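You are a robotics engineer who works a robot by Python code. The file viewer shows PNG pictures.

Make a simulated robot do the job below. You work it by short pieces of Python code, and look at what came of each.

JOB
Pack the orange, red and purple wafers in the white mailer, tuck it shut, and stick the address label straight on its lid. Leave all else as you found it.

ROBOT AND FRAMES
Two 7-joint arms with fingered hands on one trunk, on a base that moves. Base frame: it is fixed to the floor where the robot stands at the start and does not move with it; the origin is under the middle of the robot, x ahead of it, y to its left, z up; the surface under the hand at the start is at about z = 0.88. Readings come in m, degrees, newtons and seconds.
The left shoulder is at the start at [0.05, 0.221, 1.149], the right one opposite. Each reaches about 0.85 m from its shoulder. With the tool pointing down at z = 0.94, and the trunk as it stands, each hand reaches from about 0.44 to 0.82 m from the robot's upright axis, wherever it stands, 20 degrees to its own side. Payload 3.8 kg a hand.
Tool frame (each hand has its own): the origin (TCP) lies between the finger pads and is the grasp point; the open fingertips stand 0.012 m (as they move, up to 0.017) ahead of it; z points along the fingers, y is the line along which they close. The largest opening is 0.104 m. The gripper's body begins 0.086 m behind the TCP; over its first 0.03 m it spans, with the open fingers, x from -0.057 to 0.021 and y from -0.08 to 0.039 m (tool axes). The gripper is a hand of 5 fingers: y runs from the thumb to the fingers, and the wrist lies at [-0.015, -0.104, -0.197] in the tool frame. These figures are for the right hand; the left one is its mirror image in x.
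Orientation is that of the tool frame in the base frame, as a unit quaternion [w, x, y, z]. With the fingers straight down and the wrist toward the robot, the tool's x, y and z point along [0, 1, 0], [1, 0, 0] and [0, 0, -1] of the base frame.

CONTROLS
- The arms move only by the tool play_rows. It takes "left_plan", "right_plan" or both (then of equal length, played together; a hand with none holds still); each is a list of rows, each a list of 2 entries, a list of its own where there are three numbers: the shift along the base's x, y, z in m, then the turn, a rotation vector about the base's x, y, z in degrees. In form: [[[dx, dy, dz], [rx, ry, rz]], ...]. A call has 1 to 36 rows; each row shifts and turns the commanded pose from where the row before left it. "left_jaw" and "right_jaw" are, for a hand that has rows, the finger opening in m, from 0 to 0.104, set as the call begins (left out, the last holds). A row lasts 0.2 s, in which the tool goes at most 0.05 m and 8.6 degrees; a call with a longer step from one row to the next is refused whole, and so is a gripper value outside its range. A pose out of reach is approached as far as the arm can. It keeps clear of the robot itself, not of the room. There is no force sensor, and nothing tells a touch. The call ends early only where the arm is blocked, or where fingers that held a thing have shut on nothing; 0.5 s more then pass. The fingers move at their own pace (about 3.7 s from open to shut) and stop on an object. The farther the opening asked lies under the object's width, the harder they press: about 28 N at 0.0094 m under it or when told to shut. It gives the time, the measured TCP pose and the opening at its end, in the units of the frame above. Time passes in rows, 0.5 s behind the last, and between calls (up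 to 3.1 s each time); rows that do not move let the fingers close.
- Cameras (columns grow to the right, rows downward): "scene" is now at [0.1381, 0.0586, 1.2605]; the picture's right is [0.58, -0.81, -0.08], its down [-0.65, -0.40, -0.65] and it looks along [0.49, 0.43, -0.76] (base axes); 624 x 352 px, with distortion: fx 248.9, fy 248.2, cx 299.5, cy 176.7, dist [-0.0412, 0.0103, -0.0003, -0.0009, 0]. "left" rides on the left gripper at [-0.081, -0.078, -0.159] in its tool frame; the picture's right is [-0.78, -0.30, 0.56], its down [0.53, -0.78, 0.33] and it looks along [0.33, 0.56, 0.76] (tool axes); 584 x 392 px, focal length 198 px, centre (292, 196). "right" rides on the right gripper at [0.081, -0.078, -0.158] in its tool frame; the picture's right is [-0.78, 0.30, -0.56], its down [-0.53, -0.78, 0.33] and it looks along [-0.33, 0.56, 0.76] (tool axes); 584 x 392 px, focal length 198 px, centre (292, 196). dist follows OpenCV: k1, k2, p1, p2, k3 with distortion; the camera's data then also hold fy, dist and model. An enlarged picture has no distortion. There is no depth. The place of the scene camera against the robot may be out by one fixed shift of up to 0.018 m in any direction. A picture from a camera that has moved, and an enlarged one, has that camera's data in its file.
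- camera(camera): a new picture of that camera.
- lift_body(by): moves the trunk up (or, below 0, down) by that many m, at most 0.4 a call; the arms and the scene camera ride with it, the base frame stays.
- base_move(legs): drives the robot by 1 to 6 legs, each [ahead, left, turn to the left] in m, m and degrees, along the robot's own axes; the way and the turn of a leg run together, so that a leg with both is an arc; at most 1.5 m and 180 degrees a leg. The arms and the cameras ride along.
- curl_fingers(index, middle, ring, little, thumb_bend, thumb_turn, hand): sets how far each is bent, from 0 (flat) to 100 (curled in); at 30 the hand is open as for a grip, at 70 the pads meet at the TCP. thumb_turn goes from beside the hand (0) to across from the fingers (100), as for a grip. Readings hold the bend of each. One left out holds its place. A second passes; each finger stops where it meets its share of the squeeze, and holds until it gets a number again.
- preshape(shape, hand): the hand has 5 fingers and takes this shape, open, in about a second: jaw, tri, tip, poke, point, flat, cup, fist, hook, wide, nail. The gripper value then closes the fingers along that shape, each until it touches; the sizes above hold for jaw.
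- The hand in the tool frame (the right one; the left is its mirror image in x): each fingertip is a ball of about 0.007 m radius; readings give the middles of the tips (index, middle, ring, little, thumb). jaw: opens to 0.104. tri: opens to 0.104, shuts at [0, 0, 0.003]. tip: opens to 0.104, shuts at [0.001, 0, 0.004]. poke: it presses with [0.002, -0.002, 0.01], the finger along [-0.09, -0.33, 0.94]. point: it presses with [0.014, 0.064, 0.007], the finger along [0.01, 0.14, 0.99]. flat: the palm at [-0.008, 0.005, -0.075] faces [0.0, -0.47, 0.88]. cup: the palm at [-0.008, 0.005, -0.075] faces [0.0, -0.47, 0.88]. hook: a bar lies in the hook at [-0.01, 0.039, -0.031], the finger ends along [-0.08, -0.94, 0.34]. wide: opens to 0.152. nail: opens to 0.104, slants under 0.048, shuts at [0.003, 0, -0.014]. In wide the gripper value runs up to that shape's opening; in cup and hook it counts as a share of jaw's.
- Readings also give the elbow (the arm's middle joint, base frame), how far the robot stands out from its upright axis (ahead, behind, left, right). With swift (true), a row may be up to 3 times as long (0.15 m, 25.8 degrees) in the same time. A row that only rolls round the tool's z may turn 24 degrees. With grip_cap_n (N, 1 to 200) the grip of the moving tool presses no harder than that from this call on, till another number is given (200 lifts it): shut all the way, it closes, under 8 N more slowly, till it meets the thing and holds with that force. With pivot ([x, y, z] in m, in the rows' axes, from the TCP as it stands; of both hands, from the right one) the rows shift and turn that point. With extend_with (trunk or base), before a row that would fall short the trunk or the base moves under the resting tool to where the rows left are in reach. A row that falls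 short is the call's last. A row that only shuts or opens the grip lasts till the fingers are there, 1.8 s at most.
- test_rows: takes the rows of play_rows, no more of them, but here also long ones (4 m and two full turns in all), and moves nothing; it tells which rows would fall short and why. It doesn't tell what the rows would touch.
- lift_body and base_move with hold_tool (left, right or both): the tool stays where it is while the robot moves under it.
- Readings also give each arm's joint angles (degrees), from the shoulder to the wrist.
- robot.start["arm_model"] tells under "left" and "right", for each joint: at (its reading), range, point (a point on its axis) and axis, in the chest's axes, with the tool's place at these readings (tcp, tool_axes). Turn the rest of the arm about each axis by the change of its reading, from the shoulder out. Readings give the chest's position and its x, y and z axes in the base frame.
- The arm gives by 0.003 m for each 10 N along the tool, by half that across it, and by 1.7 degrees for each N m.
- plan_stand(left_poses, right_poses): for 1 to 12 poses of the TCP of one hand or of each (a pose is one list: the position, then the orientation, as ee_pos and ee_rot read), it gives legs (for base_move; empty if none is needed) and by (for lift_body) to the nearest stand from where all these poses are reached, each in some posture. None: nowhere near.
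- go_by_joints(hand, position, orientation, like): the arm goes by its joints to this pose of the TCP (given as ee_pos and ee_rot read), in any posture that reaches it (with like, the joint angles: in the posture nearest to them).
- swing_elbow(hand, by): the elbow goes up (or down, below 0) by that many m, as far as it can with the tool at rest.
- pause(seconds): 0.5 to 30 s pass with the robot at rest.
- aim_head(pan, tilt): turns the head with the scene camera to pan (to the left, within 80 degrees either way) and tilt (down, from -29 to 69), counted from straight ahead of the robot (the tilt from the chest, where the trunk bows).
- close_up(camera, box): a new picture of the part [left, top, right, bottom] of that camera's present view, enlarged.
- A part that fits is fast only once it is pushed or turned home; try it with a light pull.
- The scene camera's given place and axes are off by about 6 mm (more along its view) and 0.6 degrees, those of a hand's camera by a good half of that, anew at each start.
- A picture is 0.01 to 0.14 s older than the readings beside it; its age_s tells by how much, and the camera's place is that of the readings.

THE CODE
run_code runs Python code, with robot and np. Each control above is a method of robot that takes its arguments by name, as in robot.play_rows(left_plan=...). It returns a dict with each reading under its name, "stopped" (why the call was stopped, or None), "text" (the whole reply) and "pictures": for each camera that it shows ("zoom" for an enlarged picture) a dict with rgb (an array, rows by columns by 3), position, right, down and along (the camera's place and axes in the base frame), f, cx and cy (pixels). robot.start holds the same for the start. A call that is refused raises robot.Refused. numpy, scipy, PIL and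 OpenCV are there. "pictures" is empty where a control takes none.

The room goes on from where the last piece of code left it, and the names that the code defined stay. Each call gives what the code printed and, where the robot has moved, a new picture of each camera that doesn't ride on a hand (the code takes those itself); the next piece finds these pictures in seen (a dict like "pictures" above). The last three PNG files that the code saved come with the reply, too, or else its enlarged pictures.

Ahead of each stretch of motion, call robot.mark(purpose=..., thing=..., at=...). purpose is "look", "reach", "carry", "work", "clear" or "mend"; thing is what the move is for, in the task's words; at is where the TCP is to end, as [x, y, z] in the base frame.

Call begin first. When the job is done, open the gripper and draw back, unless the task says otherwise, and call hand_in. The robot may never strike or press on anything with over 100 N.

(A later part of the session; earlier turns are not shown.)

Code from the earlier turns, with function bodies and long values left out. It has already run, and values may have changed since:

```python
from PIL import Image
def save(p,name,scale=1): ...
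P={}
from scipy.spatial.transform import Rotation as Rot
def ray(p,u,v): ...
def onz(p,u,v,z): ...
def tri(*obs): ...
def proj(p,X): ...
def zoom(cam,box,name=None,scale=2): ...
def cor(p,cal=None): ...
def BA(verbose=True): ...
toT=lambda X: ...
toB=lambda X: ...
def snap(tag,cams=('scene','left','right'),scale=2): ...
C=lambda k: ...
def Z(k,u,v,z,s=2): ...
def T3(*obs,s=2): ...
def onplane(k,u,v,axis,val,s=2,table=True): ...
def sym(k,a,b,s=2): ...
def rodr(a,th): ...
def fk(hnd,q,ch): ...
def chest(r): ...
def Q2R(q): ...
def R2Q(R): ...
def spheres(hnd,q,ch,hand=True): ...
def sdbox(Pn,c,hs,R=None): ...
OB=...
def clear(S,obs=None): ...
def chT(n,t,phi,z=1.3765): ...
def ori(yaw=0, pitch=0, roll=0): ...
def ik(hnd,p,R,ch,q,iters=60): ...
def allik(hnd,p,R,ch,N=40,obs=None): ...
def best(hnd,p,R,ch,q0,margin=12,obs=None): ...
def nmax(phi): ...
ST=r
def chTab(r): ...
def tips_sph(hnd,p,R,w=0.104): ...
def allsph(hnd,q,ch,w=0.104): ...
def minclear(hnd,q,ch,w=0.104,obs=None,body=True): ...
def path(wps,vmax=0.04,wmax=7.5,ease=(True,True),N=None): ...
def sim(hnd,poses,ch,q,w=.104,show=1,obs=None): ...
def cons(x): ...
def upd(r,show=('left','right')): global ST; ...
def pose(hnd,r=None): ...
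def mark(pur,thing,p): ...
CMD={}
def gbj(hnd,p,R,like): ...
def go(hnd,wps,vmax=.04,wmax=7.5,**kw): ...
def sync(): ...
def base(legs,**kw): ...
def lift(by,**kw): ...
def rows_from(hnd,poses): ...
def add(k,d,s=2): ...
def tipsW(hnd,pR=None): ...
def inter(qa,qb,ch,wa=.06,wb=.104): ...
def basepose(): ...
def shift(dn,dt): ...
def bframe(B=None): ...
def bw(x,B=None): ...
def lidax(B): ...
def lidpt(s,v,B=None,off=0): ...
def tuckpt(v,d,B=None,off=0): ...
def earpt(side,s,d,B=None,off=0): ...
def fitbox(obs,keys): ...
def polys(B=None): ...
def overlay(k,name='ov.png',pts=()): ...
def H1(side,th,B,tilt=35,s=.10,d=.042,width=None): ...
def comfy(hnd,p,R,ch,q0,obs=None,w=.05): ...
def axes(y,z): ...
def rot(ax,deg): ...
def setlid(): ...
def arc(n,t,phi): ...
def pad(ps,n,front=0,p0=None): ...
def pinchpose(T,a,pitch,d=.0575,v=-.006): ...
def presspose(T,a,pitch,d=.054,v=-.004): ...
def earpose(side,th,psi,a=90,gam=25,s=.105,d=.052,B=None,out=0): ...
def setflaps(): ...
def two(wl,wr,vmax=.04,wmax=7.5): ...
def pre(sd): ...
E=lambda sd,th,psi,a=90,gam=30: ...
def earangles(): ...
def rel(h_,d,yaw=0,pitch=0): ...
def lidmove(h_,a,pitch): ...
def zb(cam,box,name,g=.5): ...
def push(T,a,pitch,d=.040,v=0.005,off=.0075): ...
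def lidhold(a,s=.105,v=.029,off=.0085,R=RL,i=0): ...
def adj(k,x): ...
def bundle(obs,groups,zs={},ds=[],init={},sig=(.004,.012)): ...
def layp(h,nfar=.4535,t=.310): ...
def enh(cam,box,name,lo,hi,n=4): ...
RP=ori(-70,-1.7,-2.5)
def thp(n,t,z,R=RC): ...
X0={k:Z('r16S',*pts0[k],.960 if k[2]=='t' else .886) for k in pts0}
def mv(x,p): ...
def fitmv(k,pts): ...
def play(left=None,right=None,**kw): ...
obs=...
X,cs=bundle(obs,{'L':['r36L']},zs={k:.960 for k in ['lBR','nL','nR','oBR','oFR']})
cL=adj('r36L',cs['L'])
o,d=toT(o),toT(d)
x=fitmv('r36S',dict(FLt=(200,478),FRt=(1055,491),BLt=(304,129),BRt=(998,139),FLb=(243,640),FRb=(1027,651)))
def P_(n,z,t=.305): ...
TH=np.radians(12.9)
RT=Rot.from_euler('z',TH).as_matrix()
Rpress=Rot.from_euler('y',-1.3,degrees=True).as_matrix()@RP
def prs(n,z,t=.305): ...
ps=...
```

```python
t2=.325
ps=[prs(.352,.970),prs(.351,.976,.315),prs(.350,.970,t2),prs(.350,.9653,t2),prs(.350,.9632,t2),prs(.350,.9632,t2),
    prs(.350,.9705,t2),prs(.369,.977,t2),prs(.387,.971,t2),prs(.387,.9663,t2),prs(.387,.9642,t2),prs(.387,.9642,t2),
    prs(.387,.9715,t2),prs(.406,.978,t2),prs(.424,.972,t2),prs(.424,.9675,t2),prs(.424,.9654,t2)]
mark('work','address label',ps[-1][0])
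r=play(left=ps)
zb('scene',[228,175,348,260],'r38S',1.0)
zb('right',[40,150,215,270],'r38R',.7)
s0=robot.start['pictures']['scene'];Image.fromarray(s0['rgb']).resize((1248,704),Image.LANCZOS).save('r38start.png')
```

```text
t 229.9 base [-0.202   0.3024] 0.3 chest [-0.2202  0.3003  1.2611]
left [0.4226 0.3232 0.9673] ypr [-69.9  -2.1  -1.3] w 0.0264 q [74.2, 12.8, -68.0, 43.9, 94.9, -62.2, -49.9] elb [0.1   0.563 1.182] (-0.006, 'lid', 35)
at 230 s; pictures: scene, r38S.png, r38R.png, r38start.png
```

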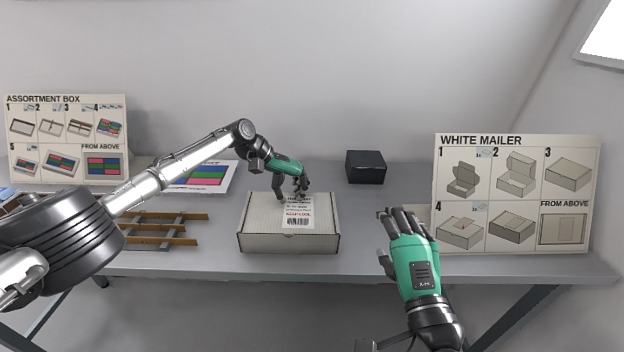

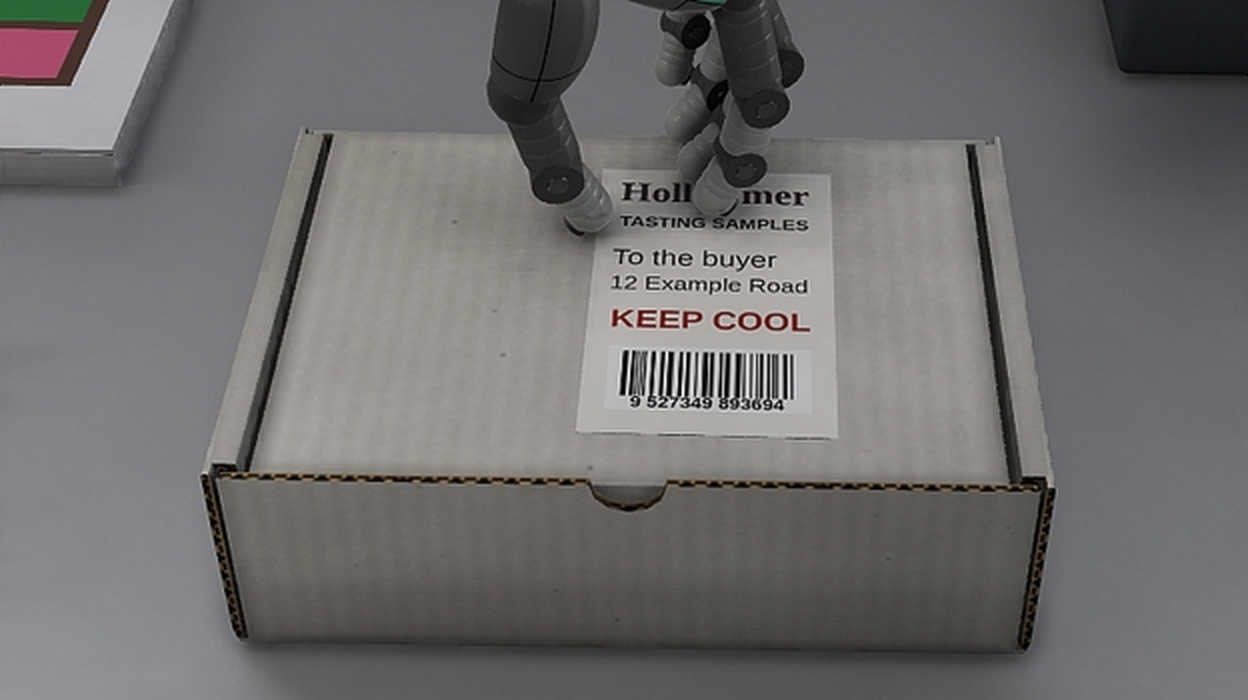

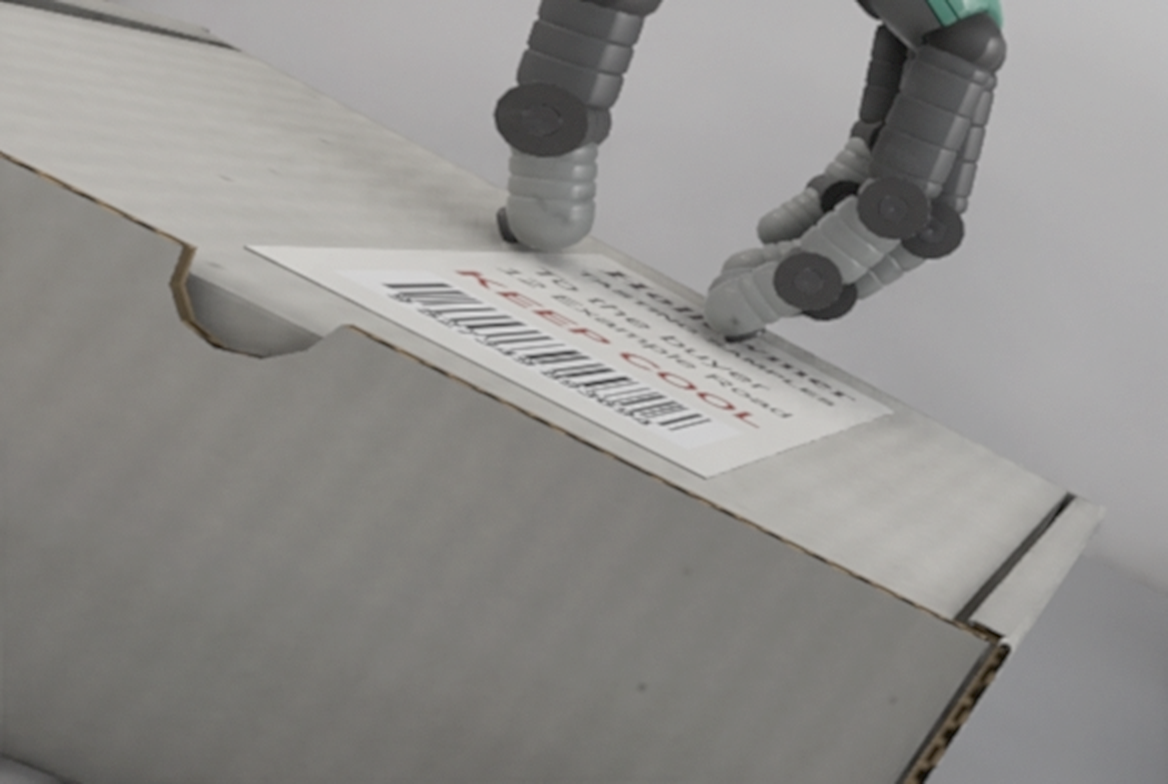

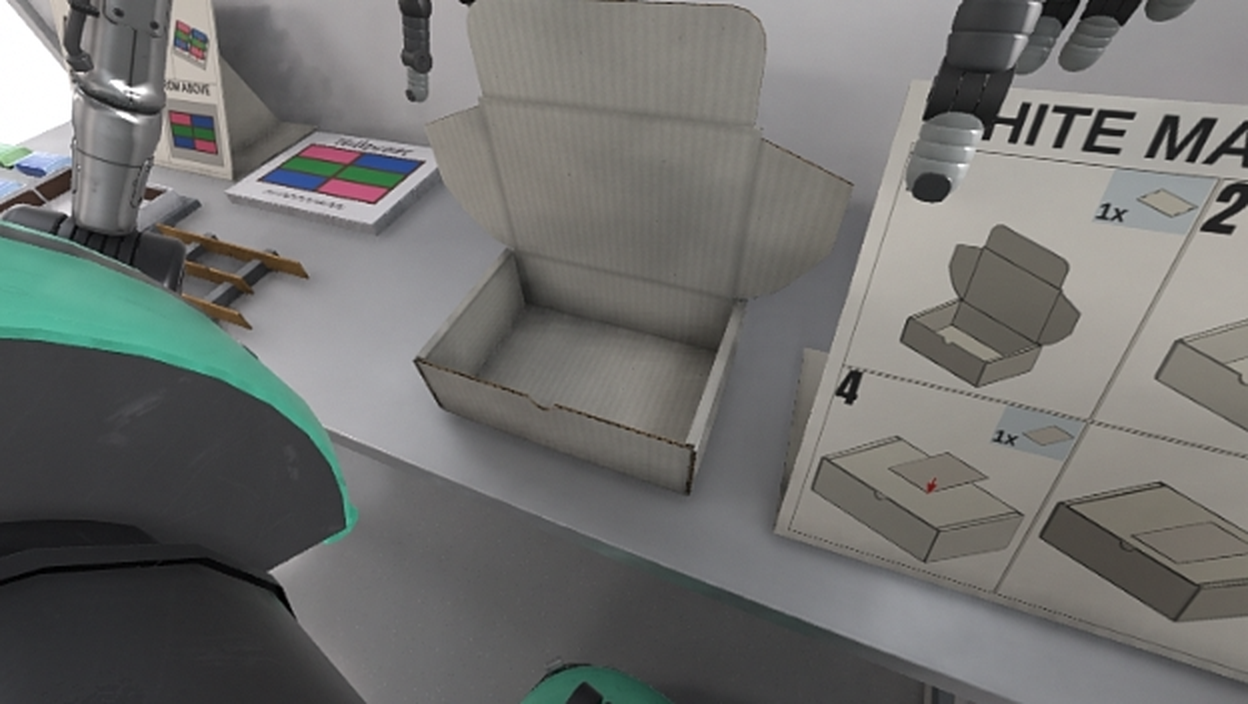

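```python
s0=dict(robot.start['pictures']['scene']);s0['cam']='scene';P['r38st']=s0
c0=np.array([Z('r38st',u,v,.96) for u,v in [(415,359),(696,446),(510,250),(747,300)]]);print(c0.round(3),c0.mean(0))
x=fitmv('r38S',dict(FLt=(200,475),FRt=(1056,489),BLt=(305,128),BRt=(999,137),FLb=(244,637),FRb=(1028,649)))
c1=np.array([mv(x,X0[k]) for k in ('FLt','FRt','BLt','BRt')]);print(c1.round(3),c1.mean(0))
Rs=ori(-80,-25,0);thL=np.array([0,-.038,.0027])
def ltp(n,t,z):return np.array([n,t-.006,z])-Rs@thL,Rs
pl=CMD['left'][0].copy()
psA=path([CMD['left'],(pl+[-.003,.006,.018],Rpress),(ltp(.392,.452,.984)[0],Rs),ltp(.389,.468,.968),ltp(.389,.468,.944)],vmax=.025,wmax=6)
psB=path([psA[-1],ltp(.389,.315,.944)],vmax=.018)
ch=chTab(ST);qR=np.array(ST['right_joint angles']);qL=np.array(ST['left_joint angles'])
OB2={k:v for k,v in OB.items() if k not in('lid','box','tuck','earL','earR')}
Q=sim('left',psA+psB,ch,qL,.06,1,OB2);print([inter(q,qR,ch,.06,0.06) for q in Q])
tp=np.array([[-.006,.037,.004],[.011,.037,.004],thL])
for p,R in psA:print((p+tp@R.T+[0,.006,0]).round(3).tolist())
```

```text
[[0.318 0.289 0.96 ]
 [0.32  0.054 0.96 ]
 [0.469 0.285 0.96 ]
 [0.471 0.052 0.96 ]] [0.3944 0.1699 0.96  ]
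[-0.0027 -0.0014  1.1112 -0.1035] [ 0.9 -1.1 -1.9  0.5 -0.3 -0.7  0.2 -1.  -0.5  1.6  1.6  0.2]
[[0.312 0.45  0.96 ]
 [0.312 0.212 0.96 ]
 [0.466 0.45  0.96 ]
 [0.468 0.212 0.96 ]] [0.3896 0.3309 0.9599]
0 [0.423 0.328 0.976] [ 75.  13. -68.  44.  95. -63. -50.] 0.0 (0.074, 'table', 35) [0.1  0.56 1.18]
1 [0.417 0.34  0.989] [ 74.  17. -66.  49.  96. -64. -50.] 0.0 (0.086, 'table', 35) [0.09 0.58 1.18]
2 [0.412 0.357 0.995] [ 71.  22. -63.  53. 101. -64. -56.] 0.0 (0.088, 'table', 35) [0.08 0.61 1.17]
3 [0.408 0.371 0.998] [ 68.  25. -59.  54. 106. -65. -63.] 0.0 (0.088, 'table', 35) [0.07 0.62 1.16]
4 [0.404 0.388 1.001] [ 65.  27. -55.  54. 111. -66. -70.] 0.0 (0.088, 'table', 35) [0.07 0.63 1.15]
5 [0.398 0.41  1.002] [ 63.  29. -51.  53. 115. -70. -77.] 0.0 (0.087, 'table', 35) [0.06 0.65 1.14]
6 [0.395 0.429 0.989] [ 62.  30. -51.  52. 116. -71. -79.] 0.0 (0.073, 'table', 35) [0.05 0.65 1.14]
7 [0.395 0.429 0.971] [ 61.  29. -51.  50. 116. -70. -82.] 0.0 (0.055, 'table', 35) [0.05 0.65 1.14]
8 [0.395 0.429 0.963] [ 60.  29. -51.  48. 116. -70. -83.] 0.0 (0.047, 'table', 35) [0.05 0.64 1.13]
9 [0.395 0.422 0.963] [ 60.  28. -51.  49. 116. -70. -83.] 0.0 (0.047, 'table', 35) [0.05 0.64 1.13]
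10 [0.395 0.409 0.963] [ 60.  27. -51.  50. 115. -68. -81.] 0.0 (0.047, 'table', 35) [0.05 0.64 1.13]
11 [0.395 0.392 0.963] [ 60.  26. -52.  51. 115. -67. -80.] 0.0 (0.047, 'table', 35) [0.06 0.63 1.13]
12 [0.395 0.376 0.963] [ 60.  25. -53.  51. 114. -65. -79.] 0.0 (0.047, 'table', 35) [0.06 0.63 1.13]
13 [0.395 0.359 0.963] [ 60.  24. -53.  52. 113. -64. -78.] 0.0 (0.047, 'table', 35) [0.06 0.62 1.13]
14 [0.395 0.343 0.963] [ 61.  22. -54.  52. 113. -63. -77.] 0.0 (0.047, 'table', 35) [0.06 0.61 1.13]
15 [0.395 0.326 0.963] [ 61.  21. -54.  51. 112. -61. -76.] 0.0 (0.047, 'table', 35) [0.07 0.6  1.13]
16 [0.395 0.31  0.963] [ 61.  19. -55.  51. 111. -60. -75.] 0.0 (0.047, 'table', 35) [0.07 0.6  1.13]
17 [0.395 0.293 0.963] [ 62.  17. -56.  50. 111. -59. -74.] 0.0 (0.047, 'table', 35) [0.07 0.59 1.13]
18 [0.395 0.282 0.963] [ 62.  16. -56.  50. 110. -58. -74.] 0.0 (0.047, 'table', 35) [0.07 0.58 1.13]
19 [0.395 0.276 0.963] [ 62.  15. -56.  50. 110. -58. -73.] 0.0 (0.047, 'table', 35) [0.07 0.58 1.13]
[0.2, 0.201, 0.209, 0.218, 0.23, 0.249, 0.264, 0.266, 0.268, 0.261, 0.25, 0.236, 0.222, 0.208, 0.195, 0.183, 0.171, 0.16, 0.152, 0.149]
[[0.43, 0.297, 0.974], [0.445, 0.302, 0.973], [0.41, 0.369, 0.972]]
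[[0.424, 0.309, 0.988], [0.44, 0.315, 0.987], [0.405, 0.382, 0.984]]
[[0.417, 0.325, 0.997], [0.434, 0.33, 0.997], [0.402, 0.398, 0.986]]
[[0.412, 0.34, 1.004], [0.428, 0.345, 1.004], [0.399, 0.412, 0.986]]
[[0.405, 0.357, 1.01], [0.422, 0.361, 1.01], [0.396, 0.428, 0.985]]
[[0.399, 0.381, 1.014], [0.415, 0.384, 1.014], [0.393, 0.449, 0.984]]
[[0.395, 0.399, 1.001], [0.412, 0.402, 1.001], [0.389, 0.468, 0.97]]
[[0.395, 0.399, 0.983], [0.412, 0.402, 0.983], [0.389, 0.468, 0.953]]
[[0.395, 0.399, 0.975], [0.412, 0.402, 0.975], [0.389, 0.468, 0.944]]
at 230 s; pictures: none, as the robot has not moved
```

```python
mark('reach','white mailer',psA[-1][0])
r=play(left=psA,left_jaw=.06)
zb('scene',[222,175,348,260],'r39S',1.0)
zb('right',[40,150,215,270],'r39R',.7)
zb('left',[235,120,435,330],'r39L',.9)
```

```text
t 232.2 base [-0.202   0.3024] 0.3 chest [-0.2173  0.3     1.2612]
left [0.3937 0.4278 0.9613] ypr [-80.  -24.9  -0.1] w 0.0608 q [59.3, 29.3, -50.1, 50.5, 115.6, -69.9, -82.0] elb [0.053 0.645 1.132] (-0.004, 'box', 35)
at 232 s; pictures: scene, r39S.png, r39R.png, r39L.png
```

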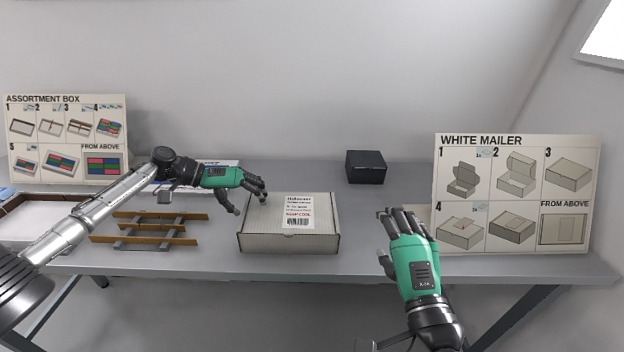

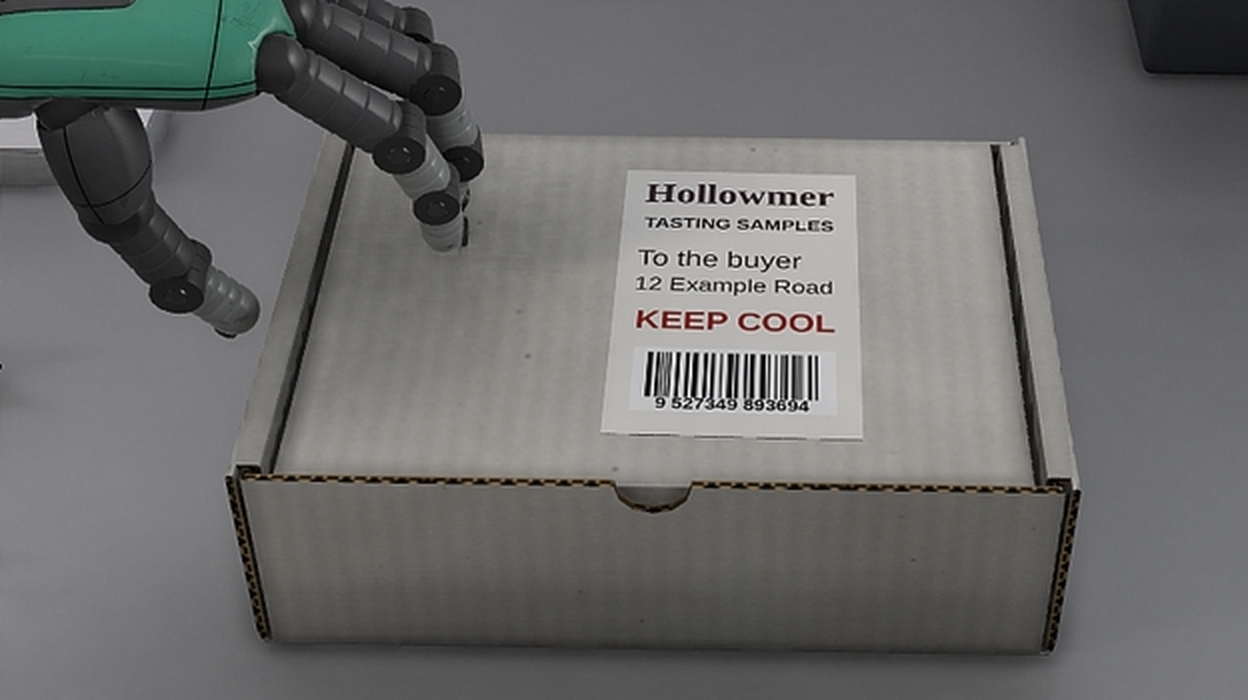

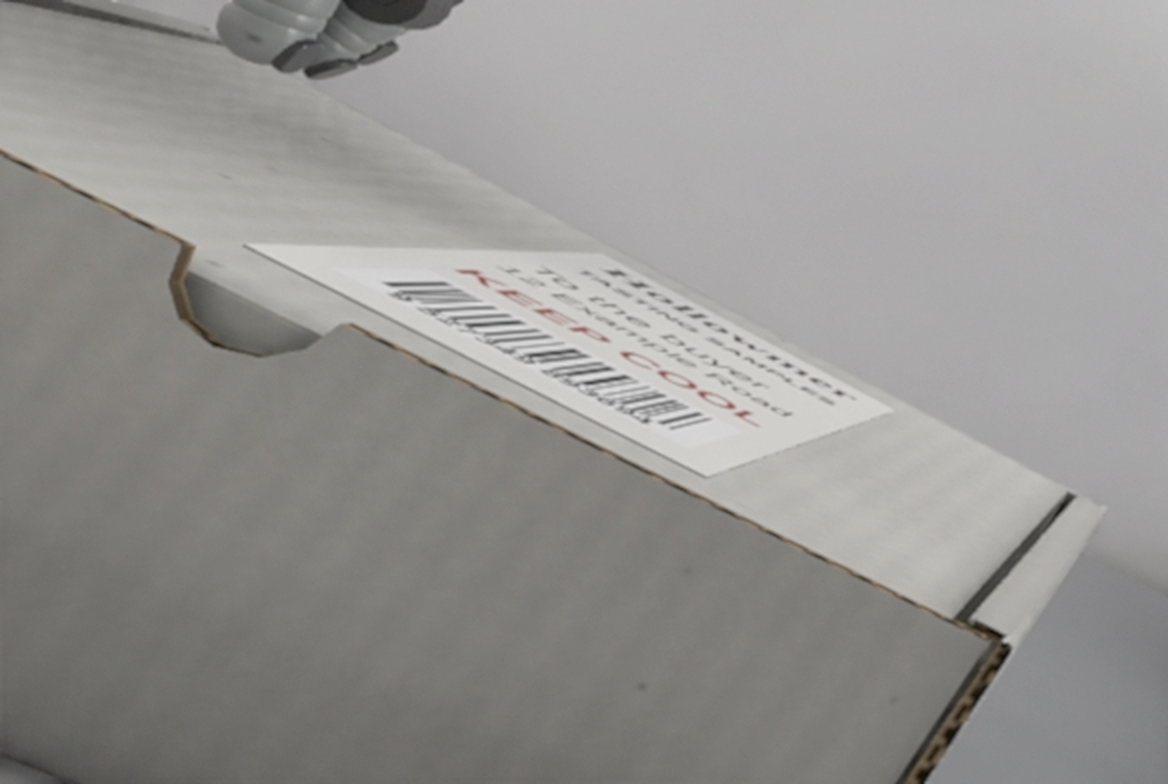

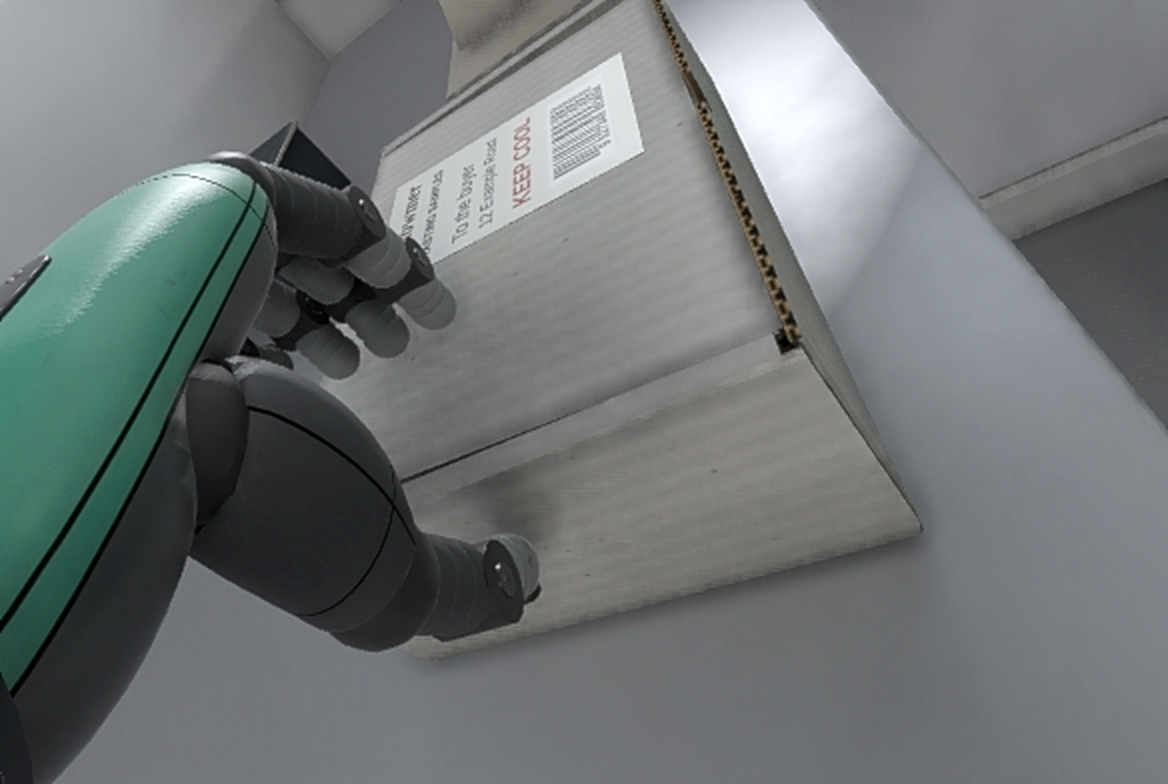

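```python
th=Z('r39S',236,310,.944);print(th)
dn=float(np.clip(.3896-th[0],-.006,.006))
psB=path([CMD['left'],ltp(.389+dn,.460,.944),ltp(.391+dn,.305,.944)],vmax=.018)
mark('work','white mailer',psB[-1][0])
r=play(left=psB)
zb('scene',[280,165,440,265],'r40S',1.0)
```

```text
[0.3937 0.4677 0.944 ]
t 234.7 base [-0.202   0.3024] 0.3 chest [-0.2176  0.3     1.2616]
left [0.3916 0.2655 0.9624] ypr [-80.1 -24.8   0.1] w 0.0615 q [61.6, 15.4, -57.7, 52.1, 109.7, -55.9, -71.3] elb [0.076 0.576 1.123] (-0.025, 'box', 35)
at 235 s; pictures: scene, r40S.png
```

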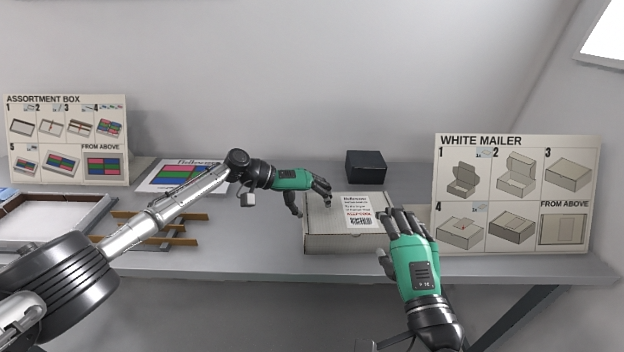

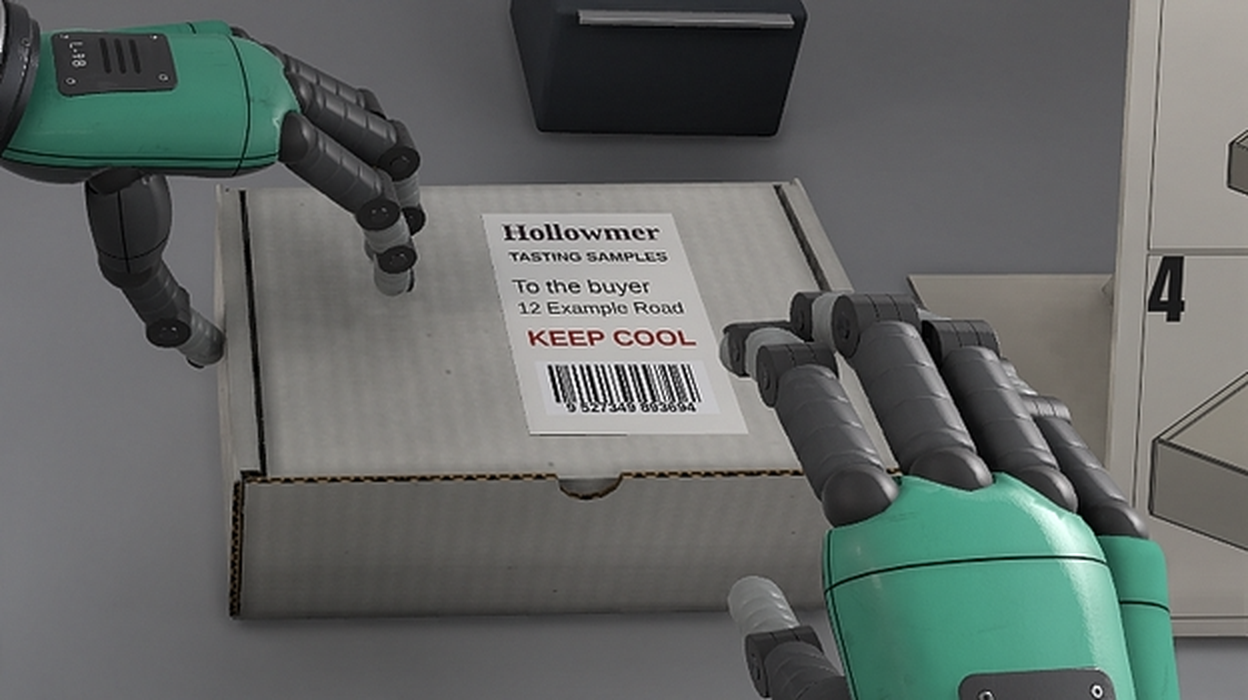

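```python
pl=CMD['left'][0].copy();pr=CMD['right'][0].copy()
psl,psr=two([(pl+[0,.012,.008],Rs),(pl+[-.015,.045,.06],Rs),(np.array([.28,.45,1.10]),ori(-60,-30,0))],[(np.array([.235,.125,1.11]),CMD['right'][1])],vmax=.035)
ch=chTab(ST);qR=np.array(ST['right_joint angles']);qL=np.array(ST['left_joint angles'])
QL=sim('left',psl,ch,qL,.1,2,OB2);QR=sim('right',psr,ch,qR,.1,3,OB2);d=[inter(a,b,ch,.1,.1) for a,b in zip(QL,QR)];print(d)
assert min(d)>.05 and min(minclear('right',q,ch,.1,OB2)[0] for q in QR)>.03 and min(minclear('left',q,ch,.07,OB2)[0] for q in QL)>.03
mark('clear','white mailer',psl[-1][0])
r=play(left=psl,right=psr,left_jaw=.1,right_jaw=.1)
zb('scene',[290,175,420,260],'r41S',1.0)
snap('r41',['left','right'])
```

```text
0 [0.393 0.278 0.971] [ 62.  17. -57.  53. 110. -57. -71.] 0.0 (0.046, 'table', 35) [0.07 0.59 1.13]
2 [0.38  0.308 1.019] [ 63.  25. -56.  65. 110. -59. -64.] 0.0 (0.094, 'table', 35) [0.07 0.63 1.14]
4 [0.354 0.352 1.058] [ 61.  37. -54.  80. 111. -58. -56.] 0.0 (0.133, 'table', 35) [0.04 0.68 1.15]
6 [0.32  0.399 1.086] [ 56.  52. -50.  97. 112. -50. -47.] 0.0 (0.159, 'table', 35) [-0.01  0.74  1.16]
8 [0.287 0.441 1.099] [ 48.  67. -46. 110. 114. -40. -42.] 0.0 (0.156, 'rack', 35) [-0.07  0.78  1.18]
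9 [0.28 0.45 1.1 ] [ 46.  70. -45. 113. 115. -38. -42.] 0.0 (0.156, 'rack', 35) [-0.08  0.79  1.19]
0 [0.249 0.139 1.034] [ 37.  67. -83. 131. -65. -71. 113.] 0.0 (0.09, 'table', 35) [-0.09 -0.18  1.15]
3 [0.244 0.134 1.061] [ 38.  71. -81. 136. -62. -70. 111.] 0.0 (0.102, 'chest', 23) [-0.1  -0.19  1.16]
6 [0.239 0.129 1.09 ] [ 40.  75. -80. 141. -58. -70. 109.] 0.0 (0.099, 'chest', 23) [-0.11 -0.19  1.18]
9 [0.235 0.125 1.11 ] [ 41.  77. -78. 144. -56. -69. 109.] 0.002 (0.098, 'chest', 23) [-0.11 -0.2   1.19]
[0.139, 0.143, 0.146, 0.157, 0.169, 0.185, 0.205, 0.229, 0.247, 0.256]
Traceback (most recent call last):
  File "code137", line 8, in <module>
    r=play(left=psl,right=psr,left_jaw=.1,right_jaw=.1)
  File "code115", line 8, in play
    assert t.startswith('every row'),t[:400]
           ~~~~~~~~~~~~^^^^^^^^^^^^^
AssertionError: right hand would fall short: row 10 (row 10: joint 4 at its end (1 is at the shoulder); short by 0.004 m and 0.0 degrees; the last pose is in reach with the trunk moved by 0.05 m; with extend_with the robot looks for a place from which the rows are in reach)
left fingertips at the last pose, as now bent (base frame): [[0.19, 0.471, 1.113], [0.203, 0.482, 1.113], [0.214, 0.494, 1.117], [0.222, 0.50
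at 235 s; pictures: scene
```

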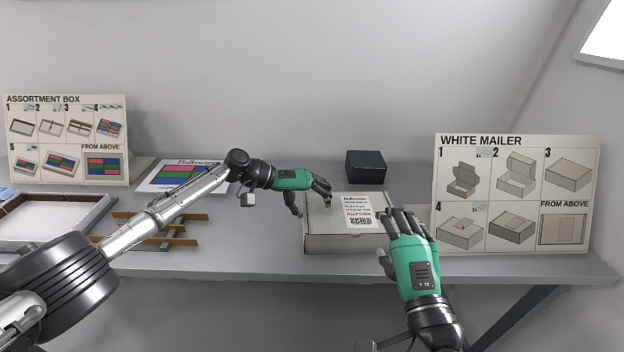

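```python
psl,psr=two([(pl+[0,.012,.008],Rs),(pl+[-.015,.045,.06],Rs),(np.array([.28,.45,1.10]),ori(-60,-30,0))],[(np.array([.243,.135,1.08]),CMD['right'][1])],vmax=.035)
mark('clear','white mailer',psl[-1][0])
r=play(left=psl,right=psr,left_jaw=.1,right_jaw=.1)
zb('scene',[290,175,420,260],'r41S',1.0)
snap('r41',['left','right'])
```

```text
t 237.1 base [-0.202   0.3023] 0.3 chest [-0.2175  0.2998  1.261 ]
left [0.2769 0.4492 1.0983] ypr [-60.4 -29.9   0.3] w 0.0965 q [47.7, 70.4, -46.1, 113.2, 115.5, -37.6, -41.8] elb [-0.084  0.789  1.191] (0.123, 'box', 35)
right [0.2415 0.1359 1.0776] ypr [  4.9 -64.    0.4] w 0.0962 q [38.5, 72.4, -79.4, 139.3, -59.6, -69.9, 109.5] elb [-0.103 -0.19   1.169] (0.1, 'chest', 23)
at 237 s; pictures: scene, r41S.png, r41l.png, r41r.png
```

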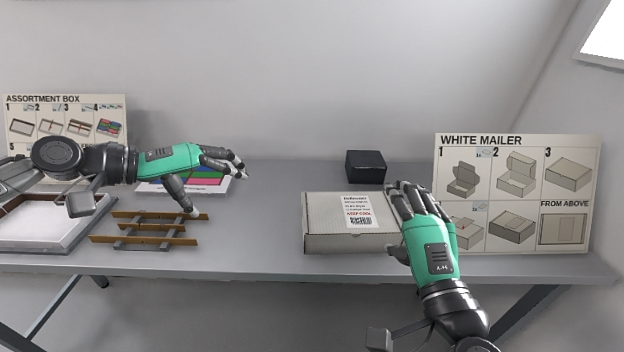

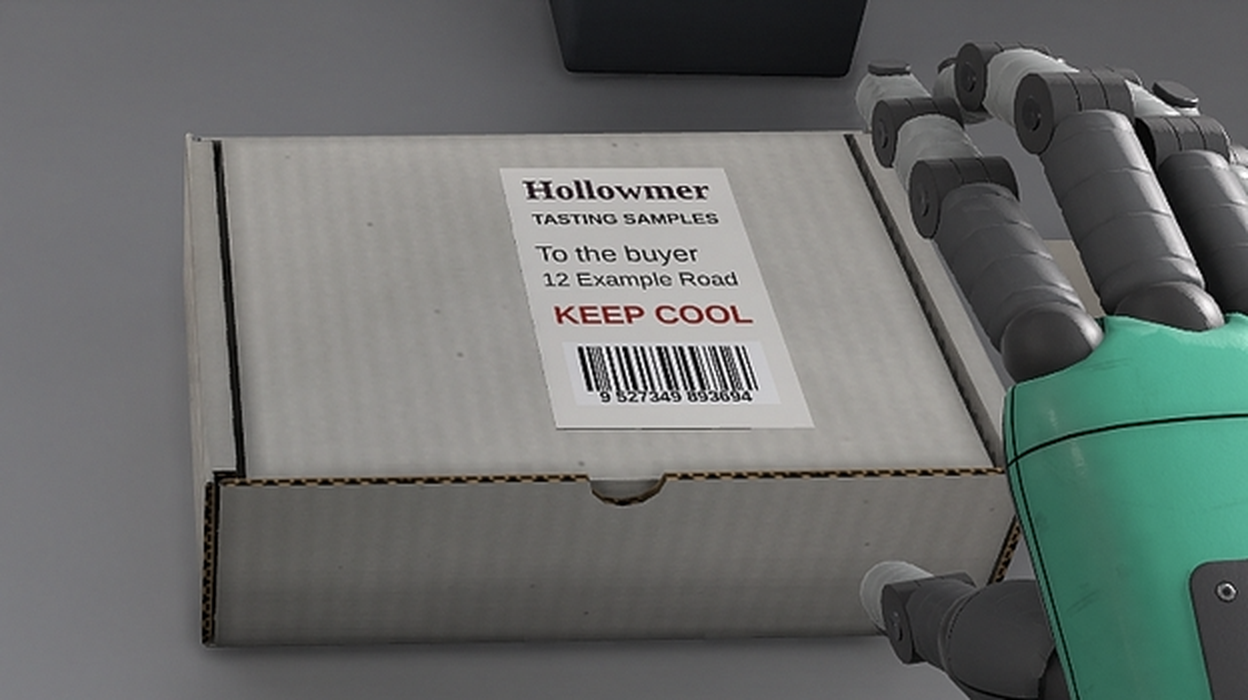

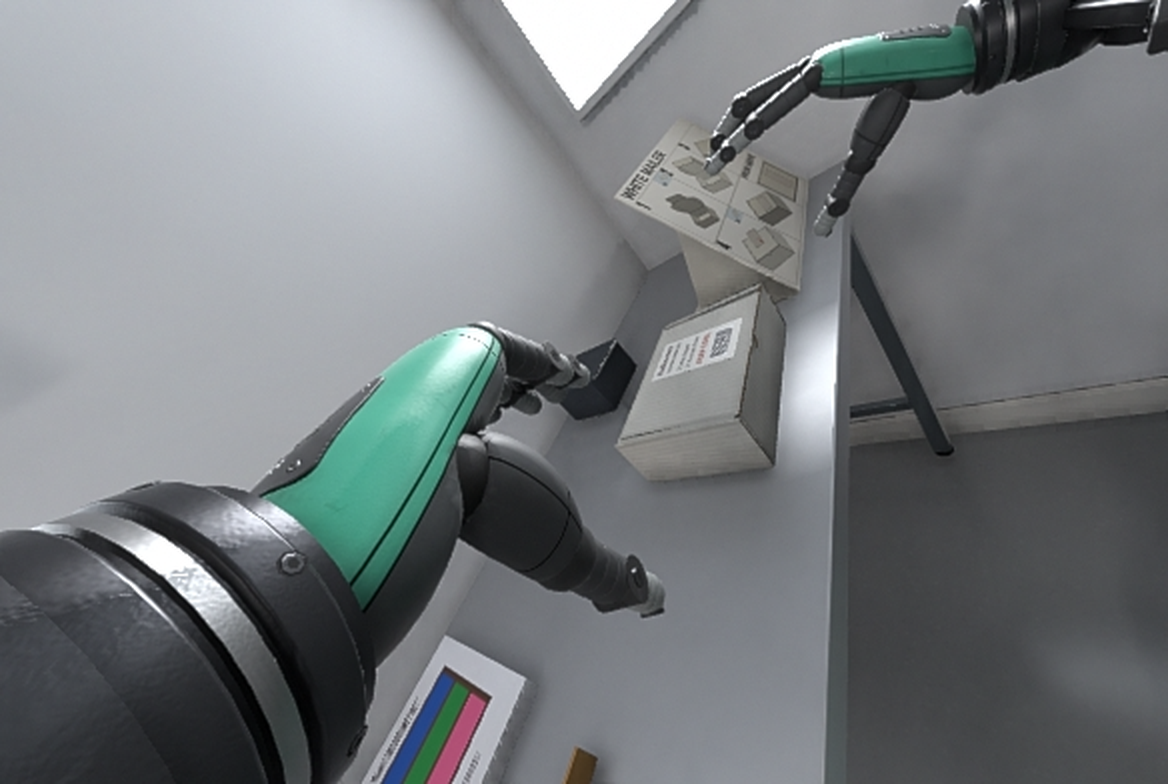

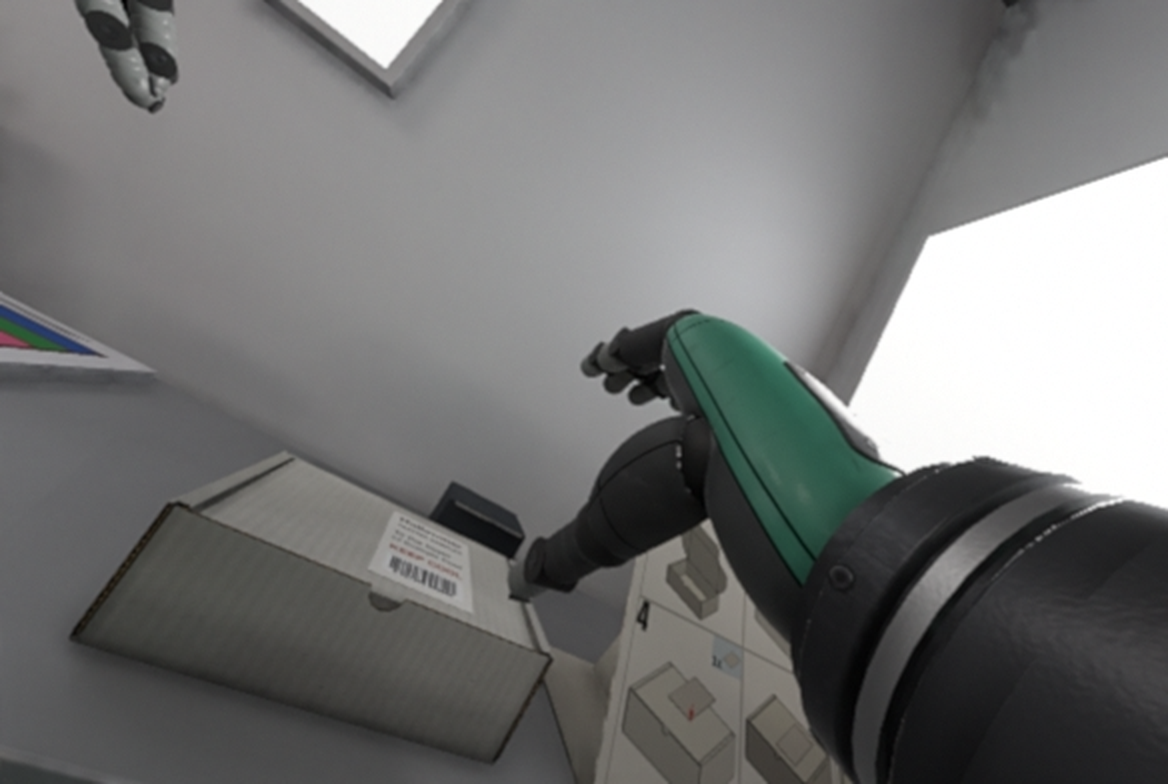

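```python
L=[Z('r41S',*a) for a in [(500,168,.9597),(723,168,.9597),(815,428,.9565),(555,428,.9565)]]
Bk=[Z('r41S',*a,.96) for a in [(221,140),(844,134),(219,486),(1003,473),(187,134),(203,483)]]
ya=lambda a:np.degrees(np.arctan2(a[1],a[0]));yb=lambda b:-np.degrees(np.arctan2(b[0],b[1]))
print('label',np.round([ya(L[0]-L[3]),ya(L[1]-L[2]),yb(L[0]-L[1]),yb(L[3]-L[2])],1),np.round(L,3))
print('box',np.round([yb(Bk[0]-Bk[1]),yb(Bk[2]-Bk[3]),ya(Bk[4]-Bk[5])],1),np.round(Bk,3),'centre',np.mean(Bk[:4],0).round(3),'start',c0.mean(0).round(3))
```

```text
label [1.4 1.8 1.6 1.4] [[0.452 0.195 0.96 ]
 [0.454 0.12  0.96 ]
 [0.339 0.116 0.956]
 [0.337 0.193 0.956]]
box [2.5 2.6 2.1] [[0.464 0.29  0.96 ]
 [0.473 0.074 0.96 ]
 [0.31  0.291 0.96 ]
 [0.32  0.068 0.96 ]
 [0.466 0.301 0.96 ]
 [0.311 0.295 0.96 ]] centre [0.392 0.181 0.96 ] start [0.394 0.17  0.96 ]
at 237 s; pictures: none, as the robot has not moved
```

Request:
hand_in()

```text
Handed in.
```

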